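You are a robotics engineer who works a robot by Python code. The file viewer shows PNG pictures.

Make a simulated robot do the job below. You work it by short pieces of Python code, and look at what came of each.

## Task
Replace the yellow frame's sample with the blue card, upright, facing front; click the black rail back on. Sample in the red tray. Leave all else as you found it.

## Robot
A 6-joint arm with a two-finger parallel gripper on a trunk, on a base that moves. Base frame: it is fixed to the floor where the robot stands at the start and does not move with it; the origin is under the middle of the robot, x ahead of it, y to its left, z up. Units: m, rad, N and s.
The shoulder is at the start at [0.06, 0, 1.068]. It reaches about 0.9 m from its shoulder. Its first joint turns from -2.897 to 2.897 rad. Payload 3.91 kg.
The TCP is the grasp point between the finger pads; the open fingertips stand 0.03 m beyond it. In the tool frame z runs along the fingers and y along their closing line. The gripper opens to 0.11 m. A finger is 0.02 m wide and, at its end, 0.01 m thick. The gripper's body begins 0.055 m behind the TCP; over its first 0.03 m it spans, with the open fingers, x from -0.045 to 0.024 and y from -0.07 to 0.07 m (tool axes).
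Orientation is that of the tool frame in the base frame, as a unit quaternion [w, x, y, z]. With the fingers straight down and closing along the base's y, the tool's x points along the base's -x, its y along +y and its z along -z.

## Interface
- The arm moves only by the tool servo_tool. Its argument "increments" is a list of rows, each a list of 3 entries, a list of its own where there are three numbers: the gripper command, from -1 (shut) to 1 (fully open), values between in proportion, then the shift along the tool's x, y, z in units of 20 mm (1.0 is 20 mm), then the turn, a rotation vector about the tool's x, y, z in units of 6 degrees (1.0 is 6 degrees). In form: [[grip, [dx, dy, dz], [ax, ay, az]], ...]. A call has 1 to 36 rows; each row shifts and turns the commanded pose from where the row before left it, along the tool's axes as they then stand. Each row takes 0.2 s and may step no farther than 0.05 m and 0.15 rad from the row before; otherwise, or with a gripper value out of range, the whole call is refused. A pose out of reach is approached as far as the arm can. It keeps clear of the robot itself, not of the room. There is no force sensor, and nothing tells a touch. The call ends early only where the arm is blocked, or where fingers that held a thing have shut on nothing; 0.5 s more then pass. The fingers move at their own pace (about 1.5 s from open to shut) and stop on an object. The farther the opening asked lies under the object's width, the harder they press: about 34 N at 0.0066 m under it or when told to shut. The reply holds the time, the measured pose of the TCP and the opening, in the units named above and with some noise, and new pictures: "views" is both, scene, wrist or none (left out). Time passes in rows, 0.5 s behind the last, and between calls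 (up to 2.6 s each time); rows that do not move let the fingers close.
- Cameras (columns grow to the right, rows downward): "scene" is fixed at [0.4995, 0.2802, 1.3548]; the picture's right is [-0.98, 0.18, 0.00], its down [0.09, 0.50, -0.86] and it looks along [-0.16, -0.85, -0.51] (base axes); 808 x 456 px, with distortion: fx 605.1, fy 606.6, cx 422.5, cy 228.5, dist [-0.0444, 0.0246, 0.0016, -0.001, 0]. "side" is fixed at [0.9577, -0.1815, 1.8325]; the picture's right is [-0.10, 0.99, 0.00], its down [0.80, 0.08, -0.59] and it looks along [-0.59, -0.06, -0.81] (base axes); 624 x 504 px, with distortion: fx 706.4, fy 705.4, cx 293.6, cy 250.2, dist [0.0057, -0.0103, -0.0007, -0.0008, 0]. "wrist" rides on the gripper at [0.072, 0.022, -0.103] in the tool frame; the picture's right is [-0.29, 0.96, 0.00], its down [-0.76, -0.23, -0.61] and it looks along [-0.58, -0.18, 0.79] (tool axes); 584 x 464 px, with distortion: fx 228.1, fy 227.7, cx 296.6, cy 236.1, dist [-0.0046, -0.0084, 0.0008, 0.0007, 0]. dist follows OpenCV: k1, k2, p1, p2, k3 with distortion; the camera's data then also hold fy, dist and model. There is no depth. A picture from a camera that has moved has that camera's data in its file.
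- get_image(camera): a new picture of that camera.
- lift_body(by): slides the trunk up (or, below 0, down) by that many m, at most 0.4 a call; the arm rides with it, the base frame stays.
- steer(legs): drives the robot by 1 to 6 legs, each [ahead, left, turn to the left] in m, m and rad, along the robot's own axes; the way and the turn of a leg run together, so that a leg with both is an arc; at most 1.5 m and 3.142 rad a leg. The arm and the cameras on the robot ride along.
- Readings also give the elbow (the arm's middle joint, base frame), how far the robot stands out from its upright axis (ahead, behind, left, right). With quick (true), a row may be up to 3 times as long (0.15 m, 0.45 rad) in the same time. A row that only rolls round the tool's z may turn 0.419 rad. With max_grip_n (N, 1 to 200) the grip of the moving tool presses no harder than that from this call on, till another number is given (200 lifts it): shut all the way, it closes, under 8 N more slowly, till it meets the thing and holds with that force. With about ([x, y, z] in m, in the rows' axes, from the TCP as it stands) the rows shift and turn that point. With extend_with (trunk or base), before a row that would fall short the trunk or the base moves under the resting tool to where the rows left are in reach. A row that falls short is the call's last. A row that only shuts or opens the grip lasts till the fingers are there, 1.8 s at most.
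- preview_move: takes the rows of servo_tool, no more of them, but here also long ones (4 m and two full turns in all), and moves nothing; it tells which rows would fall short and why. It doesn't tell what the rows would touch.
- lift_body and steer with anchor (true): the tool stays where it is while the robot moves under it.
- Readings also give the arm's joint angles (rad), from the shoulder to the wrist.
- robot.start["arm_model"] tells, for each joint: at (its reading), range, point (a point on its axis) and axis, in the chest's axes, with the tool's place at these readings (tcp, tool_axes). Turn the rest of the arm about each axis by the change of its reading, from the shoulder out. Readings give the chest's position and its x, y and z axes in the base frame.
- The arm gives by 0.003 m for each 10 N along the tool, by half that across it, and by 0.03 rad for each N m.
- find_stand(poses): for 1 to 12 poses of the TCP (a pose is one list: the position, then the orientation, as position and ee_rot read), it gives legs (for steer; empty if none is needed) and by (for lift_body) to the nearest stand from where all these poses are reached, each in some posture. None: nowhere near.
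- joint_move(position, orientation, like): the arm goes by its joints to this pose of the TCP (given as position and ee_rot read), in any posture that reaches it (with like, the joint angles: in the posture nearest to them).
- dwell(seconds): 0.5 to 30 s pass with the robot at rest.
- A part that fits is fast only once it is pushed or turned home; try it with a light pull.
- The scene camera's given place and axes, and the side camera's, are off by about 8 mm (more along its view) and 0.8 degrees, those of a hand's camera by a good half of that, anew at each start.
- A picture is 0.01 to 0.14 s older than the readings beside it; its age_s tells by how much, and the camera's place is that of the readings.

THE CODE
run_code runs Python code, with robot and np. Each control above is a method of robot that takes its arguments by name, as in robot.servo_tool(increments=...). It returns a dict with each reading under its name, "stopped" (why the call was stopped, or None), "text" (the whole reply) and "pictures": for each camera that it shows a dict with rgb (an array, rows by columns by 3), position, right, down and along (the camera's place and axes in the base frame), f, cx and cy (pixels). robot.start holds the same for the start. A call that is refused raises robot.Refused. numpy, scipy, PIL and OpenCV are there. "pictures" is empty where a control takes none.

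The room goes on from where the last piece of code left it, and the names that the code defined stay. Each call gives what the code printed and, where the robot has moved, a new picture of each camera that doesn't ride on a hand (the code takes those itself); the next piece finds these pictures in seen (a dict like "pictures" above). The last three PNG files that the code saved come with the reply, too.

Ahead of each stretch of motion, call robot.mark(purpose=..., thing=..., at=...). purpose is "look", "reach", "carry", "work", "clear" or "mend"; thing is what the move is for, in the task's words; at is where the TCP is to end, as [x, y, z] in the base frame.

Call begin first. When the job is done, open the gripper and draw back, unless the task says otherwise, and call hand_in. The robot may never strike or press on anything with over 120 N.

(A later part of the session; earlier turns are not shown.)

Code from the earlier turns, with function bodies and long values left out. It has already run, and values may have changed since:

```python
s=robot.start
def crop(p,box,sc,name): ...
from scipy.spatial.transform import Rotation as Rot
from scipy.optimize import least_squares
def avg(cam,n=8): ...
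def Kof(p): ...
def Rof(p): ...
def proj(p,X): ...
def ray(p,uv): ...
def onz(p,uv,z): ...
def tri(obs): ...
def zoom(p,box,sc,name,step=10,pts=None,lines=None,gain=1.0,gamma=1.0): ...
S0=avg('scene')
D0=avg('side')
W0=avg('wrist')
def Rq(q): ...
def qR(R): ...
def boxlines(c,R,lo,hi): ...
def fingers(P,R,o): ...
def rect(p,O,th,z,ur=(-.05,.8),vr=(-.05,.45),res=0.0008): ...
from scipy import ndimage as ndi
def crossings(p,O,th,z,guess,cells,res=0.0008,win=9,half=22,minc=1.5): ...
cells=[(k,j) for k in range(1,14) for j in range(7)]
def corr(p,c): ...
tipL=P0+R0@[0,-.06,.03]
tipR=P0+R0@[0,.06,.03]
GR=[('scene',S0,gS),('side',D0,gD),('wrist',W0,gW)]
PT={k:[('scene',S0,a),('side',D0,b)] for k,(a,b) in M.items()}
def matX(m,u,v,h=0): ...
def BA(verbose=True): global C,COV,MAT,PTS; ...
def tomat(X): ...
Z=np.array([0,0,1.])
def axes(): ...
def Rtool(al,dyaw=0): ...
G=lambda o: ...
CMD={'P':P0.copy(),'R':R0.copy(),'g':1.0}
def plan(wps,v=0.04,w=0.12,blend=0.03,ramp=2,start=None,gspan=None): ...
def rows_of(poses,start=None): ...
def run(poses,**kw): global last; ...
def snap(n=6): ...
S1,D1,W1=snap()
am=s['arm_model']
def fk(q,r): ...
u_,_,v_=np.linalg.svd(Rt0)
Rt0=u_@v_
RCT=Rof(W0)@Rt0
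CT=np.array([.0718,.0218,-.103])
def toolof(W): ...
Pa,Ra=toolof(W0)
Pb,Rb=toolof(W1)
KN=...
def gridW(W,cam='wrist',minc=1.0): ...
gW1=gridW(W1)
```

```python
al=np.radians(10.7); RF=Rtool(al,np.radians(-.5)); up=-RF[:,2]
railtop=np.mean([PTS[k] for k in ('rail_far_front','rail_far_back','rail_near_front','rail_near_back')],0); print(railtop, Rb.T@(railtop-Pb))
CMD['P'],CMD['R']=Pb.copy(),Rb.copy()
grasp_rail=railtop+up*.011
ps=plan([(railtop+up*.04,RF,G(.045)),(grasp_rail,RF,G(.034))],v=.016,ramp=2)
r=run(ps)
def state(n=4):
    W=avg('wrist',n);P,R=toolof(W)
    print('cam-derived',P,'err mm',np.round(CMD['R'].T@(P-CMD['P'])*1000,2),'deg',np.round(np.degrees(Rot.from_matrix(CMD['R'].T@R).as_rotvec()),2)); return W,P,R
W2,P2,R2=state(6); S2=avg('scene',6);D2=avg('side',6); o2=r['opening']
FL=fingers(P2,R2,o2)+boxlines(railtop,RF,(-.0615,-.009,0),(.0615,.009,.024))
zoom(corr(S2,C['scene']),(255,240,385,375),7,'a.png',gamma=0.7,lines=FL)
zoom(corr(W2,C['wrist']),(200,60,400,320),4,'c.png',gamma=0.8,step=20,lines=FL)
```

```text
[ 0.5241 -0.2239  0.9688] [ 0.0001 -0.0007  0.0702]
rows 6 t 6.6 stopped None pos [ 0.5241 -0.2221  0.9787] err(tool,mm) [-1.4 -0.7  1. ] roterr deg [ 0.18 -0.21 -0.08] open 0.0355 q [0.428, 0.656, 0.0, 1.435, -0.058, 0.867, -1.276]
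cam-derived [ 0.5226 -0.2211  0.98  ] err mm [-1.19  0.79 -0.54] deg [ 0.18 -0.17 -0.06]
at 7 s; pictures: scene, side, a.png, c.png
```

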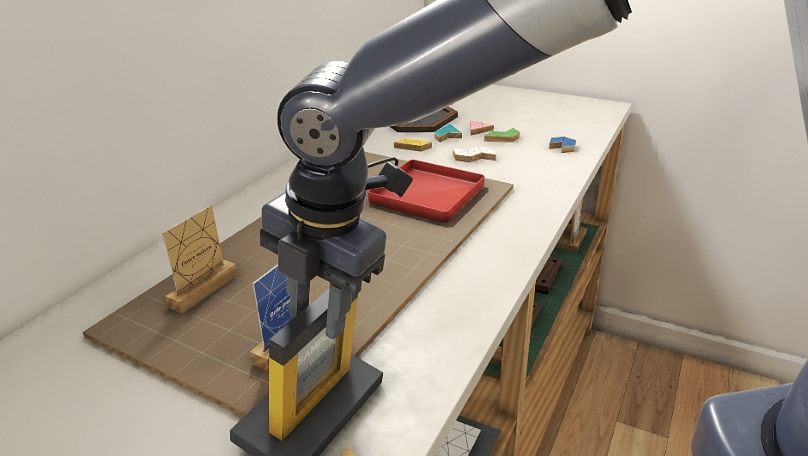

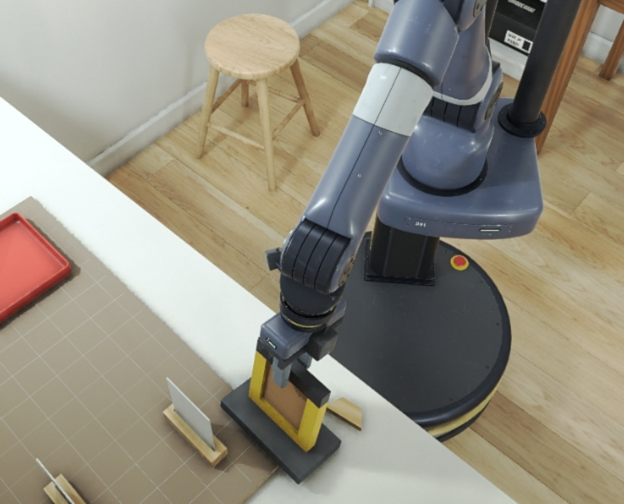

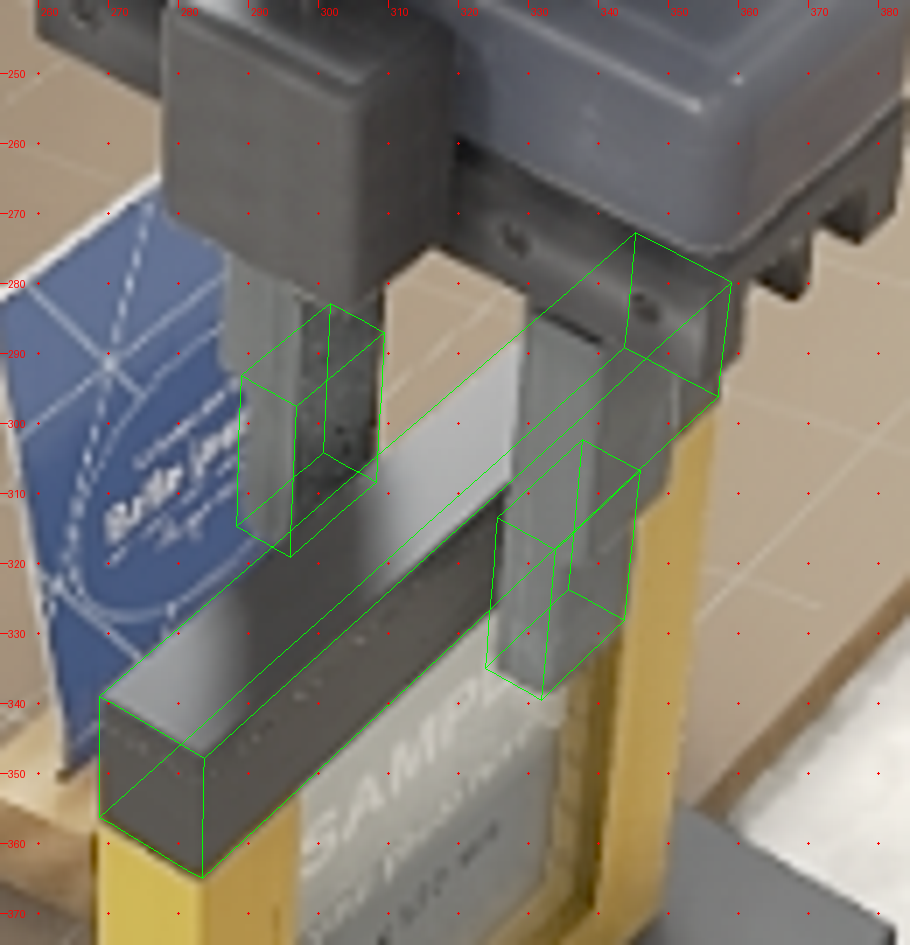

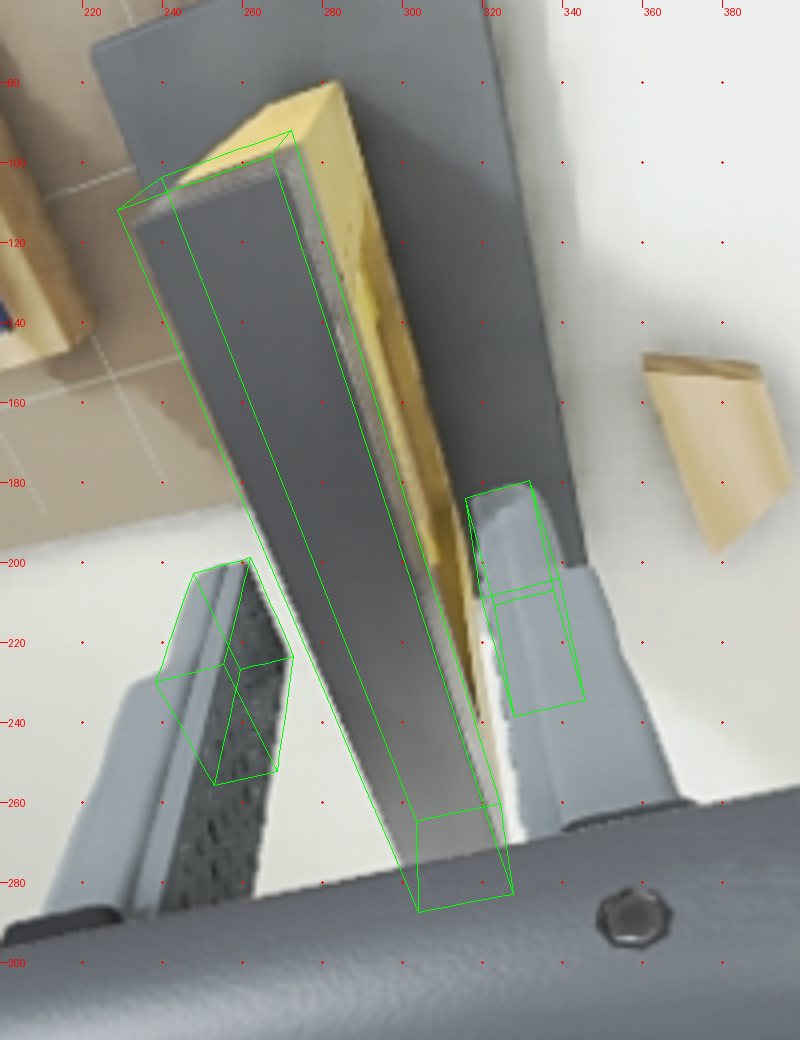

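```python
def toolcam(W):
    q=dict(W); q['position']=CT.copy(); q['right'],q['down'],q['along']=RCT; return corr(q,C['wrist'])
def edgepts(p,a,b,n=12,w=3.0,sign=0,ch=None,sig=0.6):
    """subpixel edge points near image segment a-b"""
    a=np.array(a,float);b=np.array(b,float);t=(b-a)/np.linalg.norm(b-a);nn=np.array([t[1],-t[0]]); out=[]
    im=p['rgb'].astype(float); ss=np.arange(-w-1.5,w+1.51,.1); L=np.linalg.norm(b-a)/n
    for f in (np.arange(n)+.5)/n:
        c=a+(b-a)*f; g=c+ss[:,None,None]*nn+np.linspace(-L/2,L/2,7)[None,:,None]*t
        pr=np.stack([ndi.map_coordinates(im[...,k],[g[...,1],g[...,0]],order=1).mean(1) for k in range(3)],1)
        d=ndi.gaussian_filter1d(pr,sig*10,axis=0,order=1)
        m=np.linalg.norm(d,axis=1) if sign==0 else sign*(d@(np.array(ch) if ch is not None else np.ones(3)))
        m[:15]=-9;m[-15:]=-9; out.append(c+ss[np.argmax(m)]*nn)
    return np.array(out)
T2=toolcam(W2)
e1=edgepts(W2,(261.5,186),(299,273),sign=-1); e2=edgepts(W2,(270,106),(312,232),sign=1,w=2)
for e in (e1,e2): print(np.array([onz(T2,uv,.011)[:2]*1000 for uv in e]).round(1).T)
print(onz(T2,(232.2,115.5),.011),onz(T2,(269,102),.011))
zoom(W2,(215,65,315,165),9,'a.png',gamma=.8,pts=e2)
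```

```text
[[ 23.9  19.4  14.7   9.7   4.6  -0.8  -6.5 -12.4 -18.7 -25.2 -32.2 -39.5]
 [ -8.9  -8.9  -9.   -9.   -9.   -9.1  -9.   -9.   -9.1  -9.1  -9.1  -9.1]]
[[57.6 53.2 48.6 43.7 38.6 33.2 27.5 21.5 15.1  8.2  0.9 -6.9]
 [ 9.2  9.1  9.2  9.1  9.1  9.1  9.1  9.2  9.1  9.2  9.   9. ]]
[ 0.0611 -0.0088  0.011 ] [0.0612 0.0085 0.011 ]
at 7 s; pictures: a.png
```

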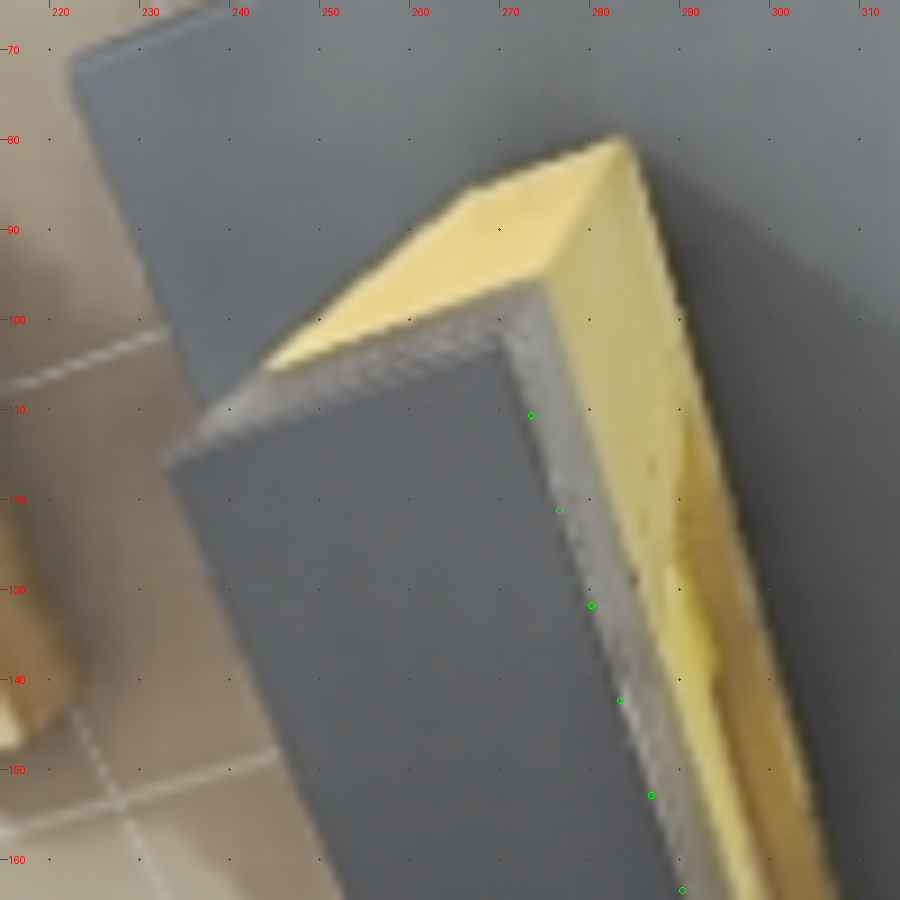

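```python
r=run([(grasp_rail,RF,-1)])
W3,_,_=state(6); S3=avg('scene',4); D3=avg('side',4)
robot.mark(purpose='work',thing='black rail',at=[float(a) for a in grasp_rail+up*.014])
r=run(plan([(grasp_rail+up*.014,RF,-1)],v=.003,ramp=1))
W4,P4,R4=state(6); S4=avg('scene',6);D4=avg('side',6)
zoom(S4,(220,260,400,456),5,'a.png',gamma=0.7,step=20)
zoom(D4,(210,315,350,490),6,'b.png',gamma=0.7,step=20)
zoom(W4,(200,30,400,320),3,'c.png',gamma=0.8,step=20)
```

```text
rows 1 t 7.4 stopped None pos [ 0.524  -0.222   0.9792] err(tool,mm) [-1.4 -0.7  0.5] roterr deg [ 0.18 -0.21 -0.08] open 0.0169 q [0.428, 0.656, 0.0, 1.435, -0.059, 0.869, -1.276]
cam-derived [ 0.5225 -0.221   0.9804] err mm [-1.16  0.87 -1.02] deg [ 0.17 -0.15 -0.07]
rows 6 t 8.9 stopped None pos [ 0.5216 -0.2191  0.9939] err(tool,mm) [-2.1  0.2 -0.6] roterr deg [ 0.18 -0.21 -0.08] open 0.0169 q [0.428, 0.628, 0.0, 1.429, -0.058, 0.901, -1.278]
cam-derived [ 0.5208 -0.2202  0.9942] err mm [-0.72  0.08 -0.9 ] deg [ 0.1  -0.26 -0.03]
at 9 s; pictures: scene, side, a.png, b.png, c.png
```

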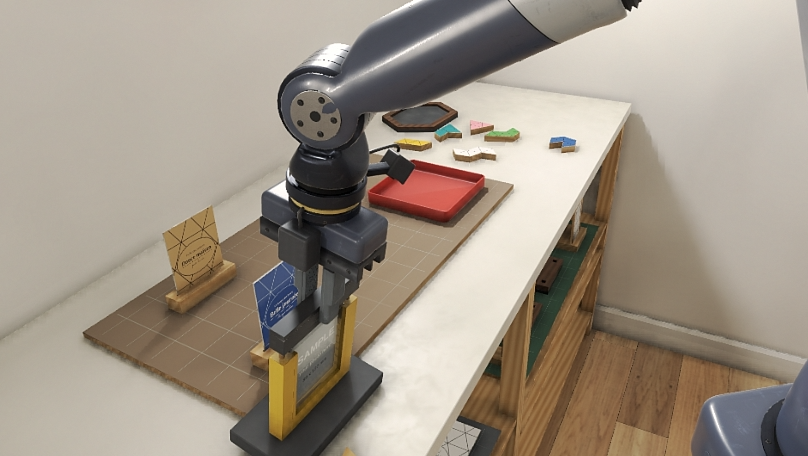

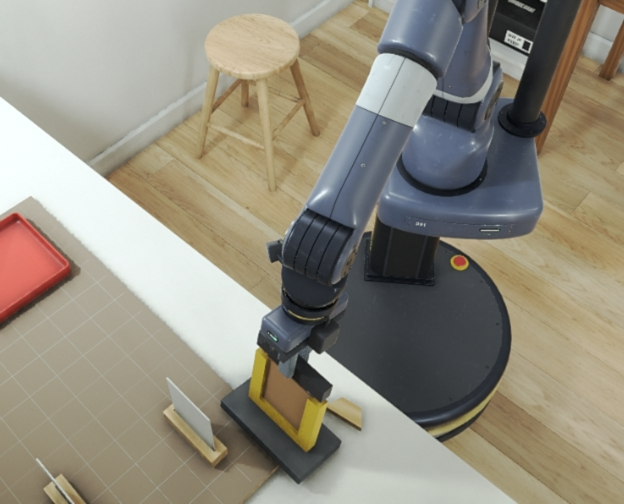

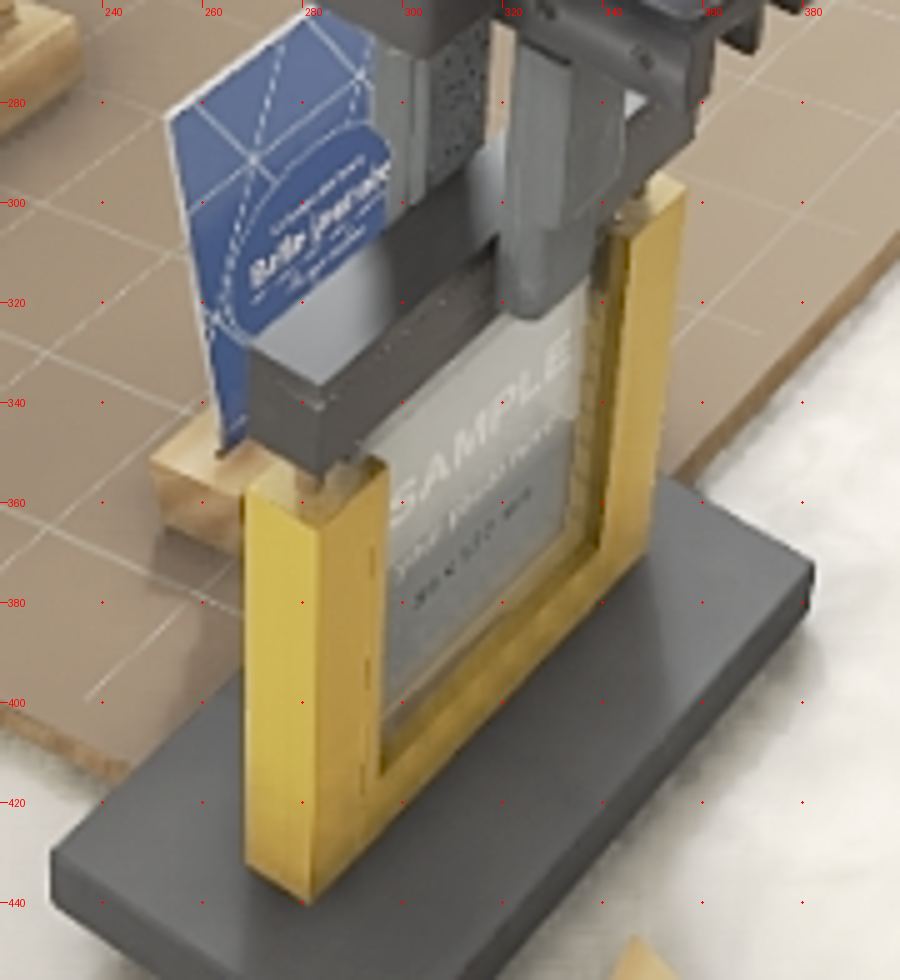

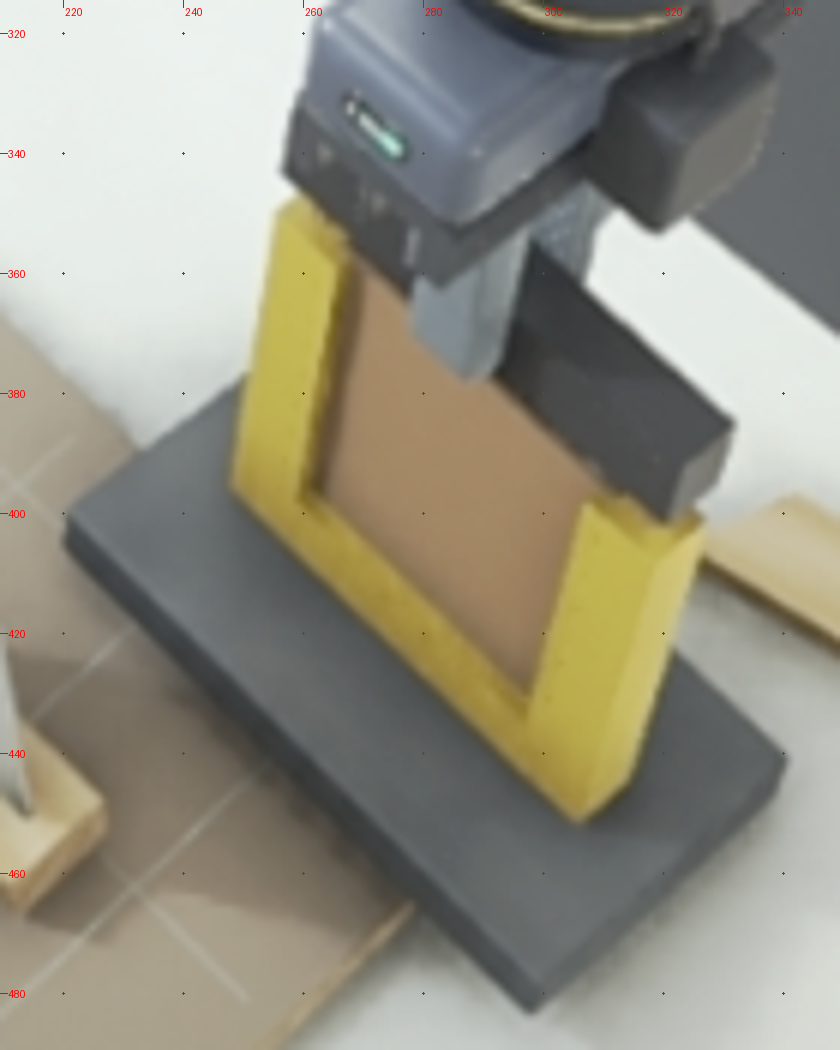

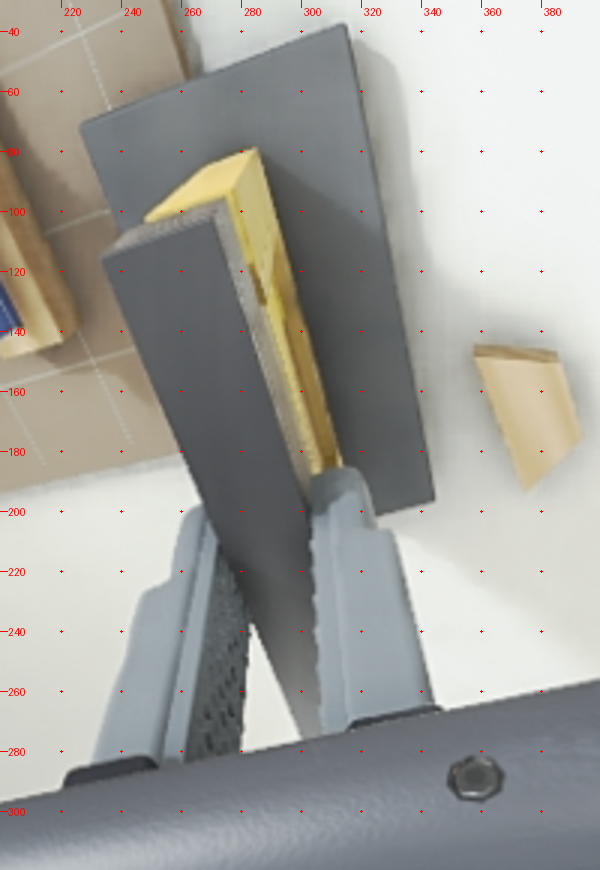

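```python
RV=Rtool(0,0)
park=matX(MAT,.43,.055,.024+.011)
robot.mark(purpose='carry',thing='black rail',at=[float(a) for a in park])
ps=plan([(grasp_rail+up*.058,RF,-1,.014),(matX(MAT,.49,.03,.205),RV,-1,.04),(park+Z*.09,RV,-1,.04),(park+Z*.025,RV,-1,.03)],ramp=2)
for p in ps: print(tomat(p[0]),RF.T@(p[0]-grasp_rail))
print(robot.preview_move(increments=rows_of(ps))['text'])
r=run(ps)
W5,P5,R5=state(6); S5=avg('scene',10);D5=avg('side',10)
zoom(S5,(255,270,375,400),8,'a.png',gamma=0.9)
zoom(D5,(240,325,340,425),9,'b.png',gamma=0.9)
zoom(S5,(330,170,470,310),6,'c.png',gamma=0.7)
```

```text
[ 0.6579 -0.0431  0.1887] [ 0.      0.     -0.0175]
[ 0.658  -0.045   0.1985] [ 0.     -0.     -0.0276]
[ 0.658  -0.0475  0.2118] [-0.     -0.     -0.0411]
[ 0.6527 -0.0471  0.2224] [ 0.0053 -0.0024 -0.0514]
[ 0.6312 -0.0377  0.2244] [ 0.0267 -0.0122 -0.0516]
[ 0.5973 -0.0215  0.22  ] [ 0.0604 -0.0276 -0.0442]
[ 0.5627 -0.0049  0.2151] [ 0.0949 -0.0433 -0.0363]
[0.5281 0.0117 0.2103] [ 0.1294 -0.059  -0.0284]
[0.496  0.0268 0.2001] [ 0.1613 -0.0722 -0.0155]
[0.4698 0.0384 0.1778] [ 0.1875 -0.0797  0.0086]
[0.4476 0.0477 0.1479] [ 0.2095 -0.0835  0.0397]
[0.4335 0.0535 0.1182] [ 0.2236 -0.0838  0.07  ]
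[0.43  0.055 0.089] [ 0.2271 -0.0799  0.099 ]
[0.43   0.055  0.0676] [ 0.2271 -0.0759  0.12  ]
[0.43  0.055 0.06 ] [ 0.2271 -0.0745  0.1275]
every row is in reach
rows 15 t 12.6 stopped None pos [ 0.4543 -0.4573  0.8673] err(tool,mm) [-2.6  0.1  0.8] roterr deg [-0.11 -0.31 -0.12] open 0.0169 q [0.862, 1.127, 0.0, 0.906, 0.003, 1.108, -1.756]
cam-derived [ 0.4527 -0.4585  0.8685] err mm [-0.62  0.54 -0.41] deg [-0.03 -0.2  -0.1 ]
at 13 s; pictures: scene, side, a.png, b.png, c.png
```

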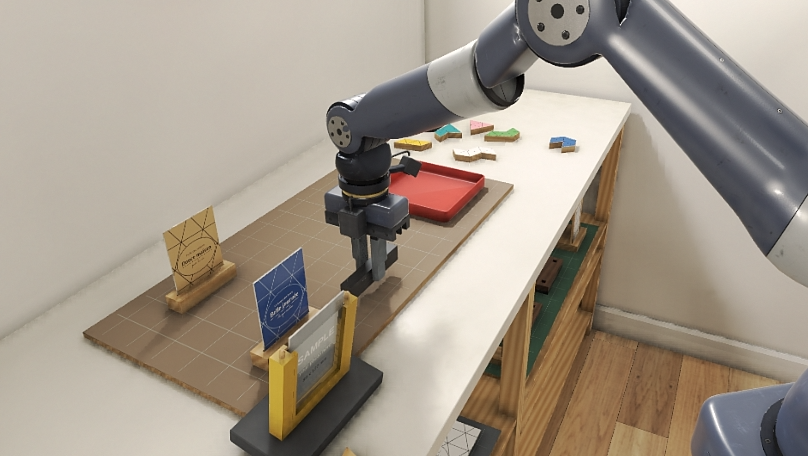

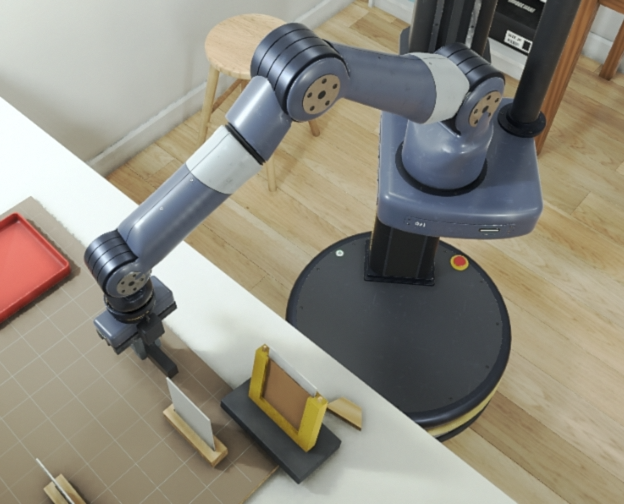

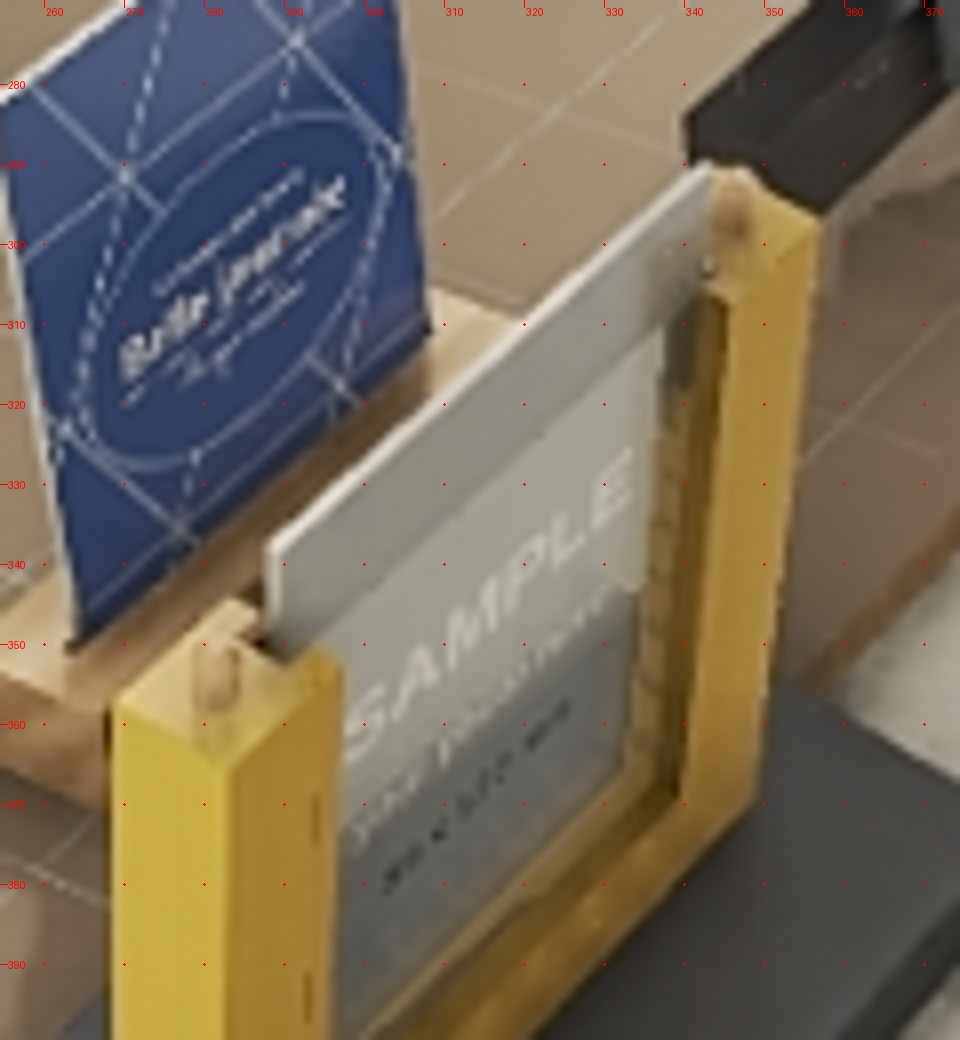

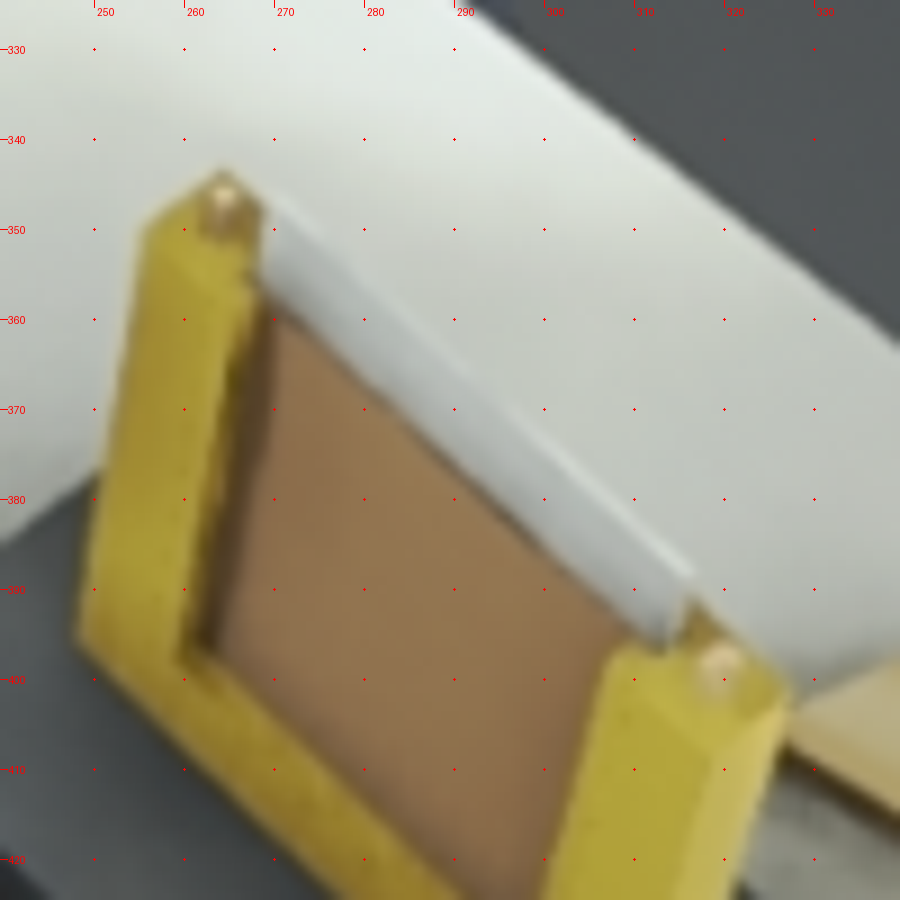

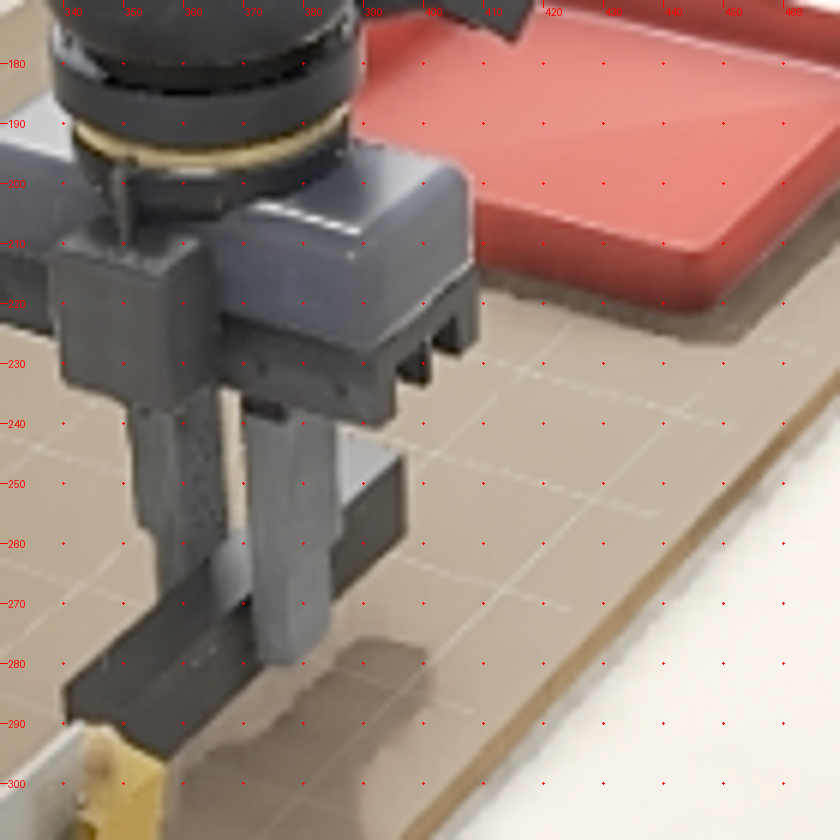

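```python
Sc=lambda p:corr(p,C['scene']); Dc=lambda p:corr(p,C['side'])
def wcam(W,P,R):
    q=dict(W); q['position']=P+R@CT; q['right'],q['down'],q['along']=RCT@R.T; return q
def locate(W,P,R,obs):
    X=np.array([o[0] for o in obs]);U=np.array([o[1] for o in obs])
    def res(x):
        return np.concatenate([((proj(corr(wcam(W,P+R@x[:3],R@Rot.from_rotvec(x[3:]).as_matrix()),C['wrist']),X)-U)/.4).ravel(),x[:3]/.002,x[3:]/.005])
    o=least_squares(res,np.zeros(6),loss='soft_l1',x_scale=.001); print('locate: d(tool,mm)',o.x[:3]*1000,'deg',np.degrees(o.x[3:]),'rms',np.sqrt(np.mean(o.fun**2))*.4)
    return P+R@o.x[:3],R@Rot.from_rotvec(o.x[3:]).as_matrix()
W5c=wcam(W5,CMD['P'],CMD['R']); gW5=gridW(W5c); print(len(gW5))
locate(W5,CMD['P'],CMD['R'],[(matX(MAT,MAT[4]*.05*k,MAT[4]*(.03+.05*j)),uv) for (k,j),uv in gW5.items()])
inF=lambda X: RF.T@(np.array(X)-railtop)*1000
for k,(a,b) in {'s_far':((343,289.3),(270,347)),'s_near':((288.5,338),(316.3,388.3)),'peg_far':((346,291.5),(264.3,346.2)),'peg_near':((281.5,350),(319.7,397.5))}.items():
    X,e=tri([(Sc(S5),a),(Dc(D5),b)]); print(k,X,inF(X),e)
for name,W in (('W2',W2),('W3',W3),('W4',W4),('W5',W5)):
    e=edgepts(W,(238,113.7),(266,103.5),n=4,sign=-1,w=2); e2=edgepts(W,(270,106),(296,184),sign=1,w=2,n=5)
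    print(name,np.array([onz(T2,uv,.011)[0]*1000 for uv in e]).round(2),np.array([onz(T2,uv,.011)[1]*1000 for uv in e2]).round(2))
zoom(W5,(0,0,584,400),2,'a.png',step=50,pts=gW5.values())
L=boxlines(CMD['P'],CMD['R'],(-.0625,-.009,.011),(.061,.009,.035))
zoom(Sc(S5),(330,220,420,310),9,'b.png',gamma=0.7,lines=L)
zoom(Dc(D5),(110,310,200,400),9,'c.png',gamma=0.7,lines=L)
```

```text
19
locate: d(tool,mm) [-0.1729 -0.5053  0.4441] deg [-0.0589 -0.1814 -0.1565] rms 0.11611473741666807
s_far [ 0.4967 -0.2585  0.9618] [44.1623  0.4469  7.0224] [array([-0.4,  0.4]), array([-0.1, -0.4])]
s_near [ 0.5528 -0.19    0.9621] [-44.3672   0.7074   6.6174] [array([ 0.1, -0.1]), array([0. , 0.1])]
peg_far [ 0.4928 -0.2669  0.9531] [53.1238 -0.2228 16.0069] [array([ 0.3, -0.3]), array([0.1, 0.3])]
peg_near [ 0.5608 -0.1847  0.9527] [-53.5748  -0.3091  16.4455] [array([-0.2,  0.1]), array([-0.1, -0.1])]
W2 [60.24 61.78 60.29 61.82] [9.16 9.14 9.11 9.09 9.12]
W3 [60.24 60.27 60.29 60.32] [9.2  9.14 9.11 9.14 9.12]
W4 [60.24 60.27 60.29 60.32] [9.2  9.14 9.11 9.09 9.12]
W5 [61.27 61.22 61.13 61.15] [9.2  9.23 9.21 9.24 9.12]
at 13 s; pictures: a.png, b.png, c.png
```

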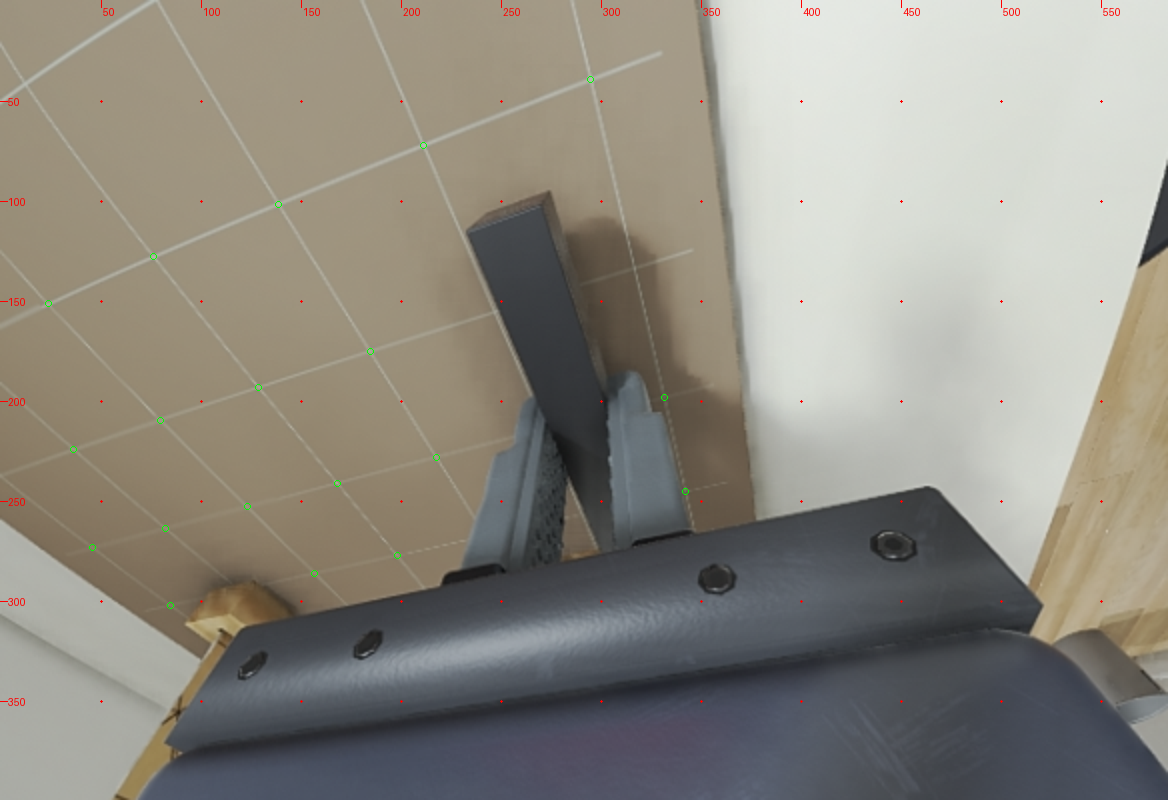

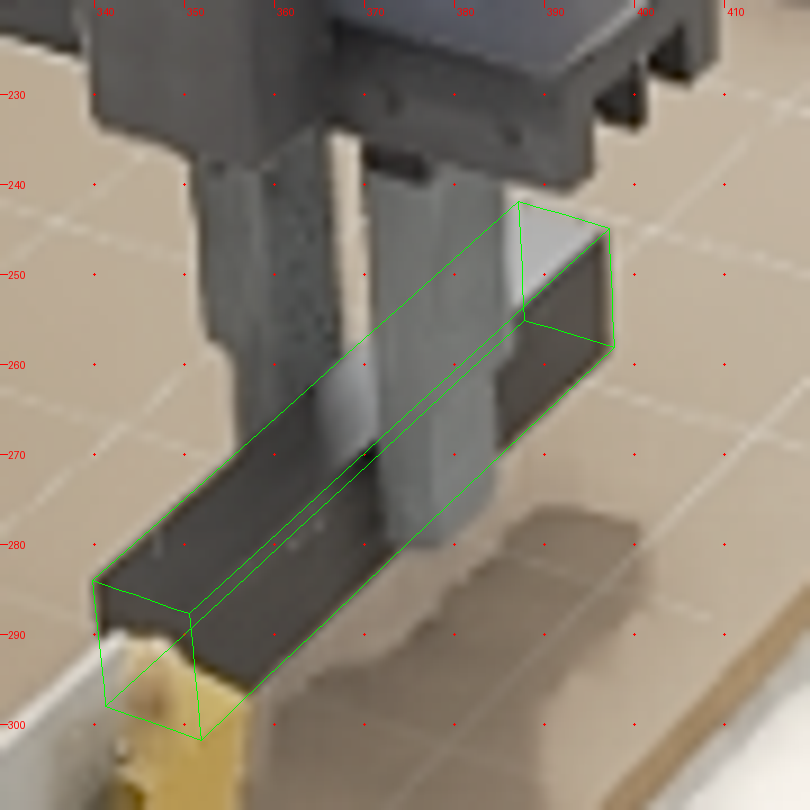

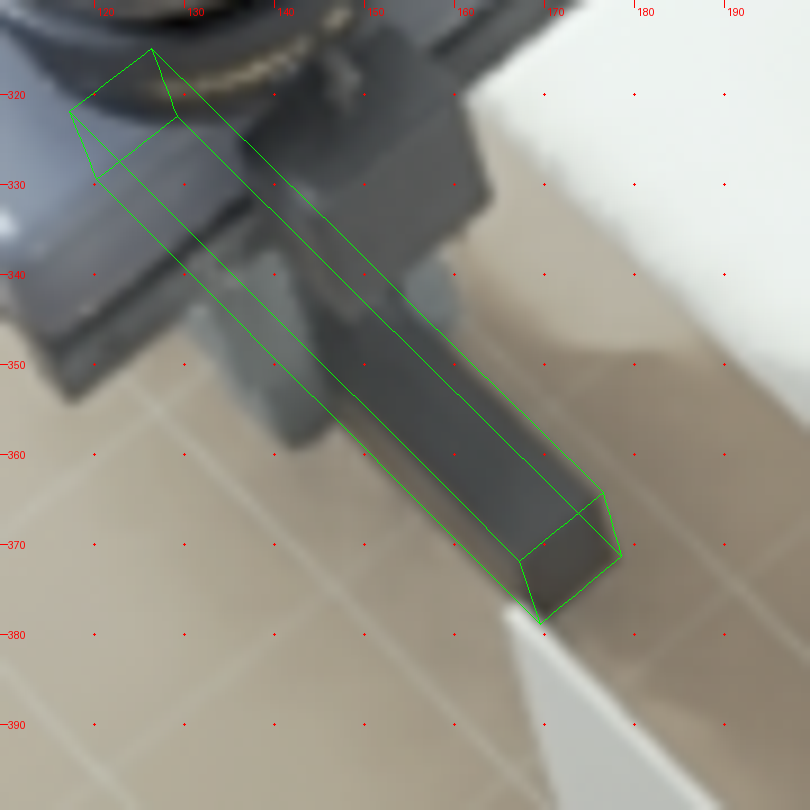

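```python
def onplaneF(p,uv,y):
    d=RF.T@ray(p,uv); o=RF.T@(p['position']-railtop); return (o+d*(y-o[1])/d[1])*1000
print('glass top',onplaneF(Sc(S5),(337,309),.003),onplaneF(Sc(S5),(305,341),.003),'back top',onplaneF(Dc(D5),(272,359),-.003),onplaneF(Dc(D5),(300,385.5),-.003))
r=run(plan([(park+Z*.006,RV,-1,.012),(park,RV,-1,.004)],ramp=1))
r=run([(park,RV,G(.036))])
W6,_,_=state(6)
robot.mark(purpose='clear',thing='black rail',at=[float(a) for a in park+Z*.05])
grasp_s=railtop+up*.0095+RF[:,1]*.0005
robot.mark(purpose='reach',thing='sample',at=[float(a) for a in grasp_s])
ps=plan([(park+Z*.06,RV,G(.036),.03),(matX(MAT,.49,.015,.205),Rtool(al/2),G(.028),.045),(grasp_s+up*.06,RF,G(.022),.045),(grasp_s+up*.026,RF,G(.022),.02)],ramp=2)
for p in ps: print(tomat(p[0]),RF.T@(p[0]-grasp_s))
r=run(ps)
W7,_,_=state(8); S7=avg('scene',6);D7=avg('side',6); C7=dict(CMD)
zoom(W7,(220,60,350,200),8,'a.png',gamma=.9)
zoom(W7,(240,160,370,290),8,'b.png',gamma=.9)
zoom(S7,(250,230,420,400),6,'c.png',gamma=.9,step=20)
```

```text
glass top [32.6781  3.     25.2964] [-21.1829   3.      29.0654] back top [33.9846 -3.     22.3785] [-20.8977  -3.      23.9411]
rows 5 t 14.0 stopped None pos [ 0.4543 -0.4585  0.8438] err(tool,mm) [-1.7 -0.7 -0.7] roterr deg [ 0.05 -0.1  -0.12] open 0.0169 q [0.862, 1.169, 0.0, 0.904, 0.003, 1.068, -1.754]
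rows 1 t 14.8 stopped None pos [ 0.4536 -0.4574  0.8449] err(tool,mm) [-2.1  0.5 -1.8] roterr deg [-0.   -0.26 -0.12] open 0.0358 q [0.86, 1.169, 0.0, 0.906, 0.003, 1.066, -1.754]
cam-derived [ 0.4537 -0.4582  0.8442] err mm [-1.54 -0.06 -1.12] deg [ 0.04 -0.19 -0.13]
[0.43   0.055  0.0426] [ 0.2271 -0.0718  0.1431]
[0.43   0.055  0.0641] [ 0.2271 -0.0758  0.122 ]
[0.4346 0.0519 0.0949] [ 0.2225 -0.0784  0.0911]
[0.4487 0.0425 0.1293] [ 0.2084 -0.0754  0.0556]
[0.4686 0.0293 0.1658] [ 0.1887 -0.069   0.0172]
[0.4931 0.0154 0.1953] [ 0.1643 -0.0607 -0.0144]
[0.5273 0.0003 0.2102] [ 0.1302 -0.0483 -0.0319]
[ 0.5675 -0.0156  0.216 ] [ 0.0902 -0.0334 -0.0406]
[ 0.6078 -0.0314  0.2217] [ 0.0501 -0.0186 -0.0492]
[ 0.6419 -0.0443  0.2236] [ 0.0161 -0.006  -0.0536]
[ 0.6571 -0.0481  0.214 ] [ 0.0008 -0.0003 -0.0448]
[ 0.658  -0.0459  0.2004] [-0.      0.     -0.0311]
[ 0.658  -0.0449  0.1954] [ 0.    -0.    -0.026]
rows 13 t 18.3 stopped None pos [ 0.5195 -0.2178  1.0046] err(tool,mm) [-1.7  0.2 -1.1] roterr deg [-0.28 -0.03  0.06] open 0.0237 q [0.424, 0.611, 0.0, 1.422, -0.061, 0.932, -1.269]
cam-derived [ 0.5192 -0.219   1.0038] err mm [-0.62 -0.24 -0.24] deg [-0.13 -0.03  0.25]
at 18 s; pictures: scene, side, a.png, b.png, c.png
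```

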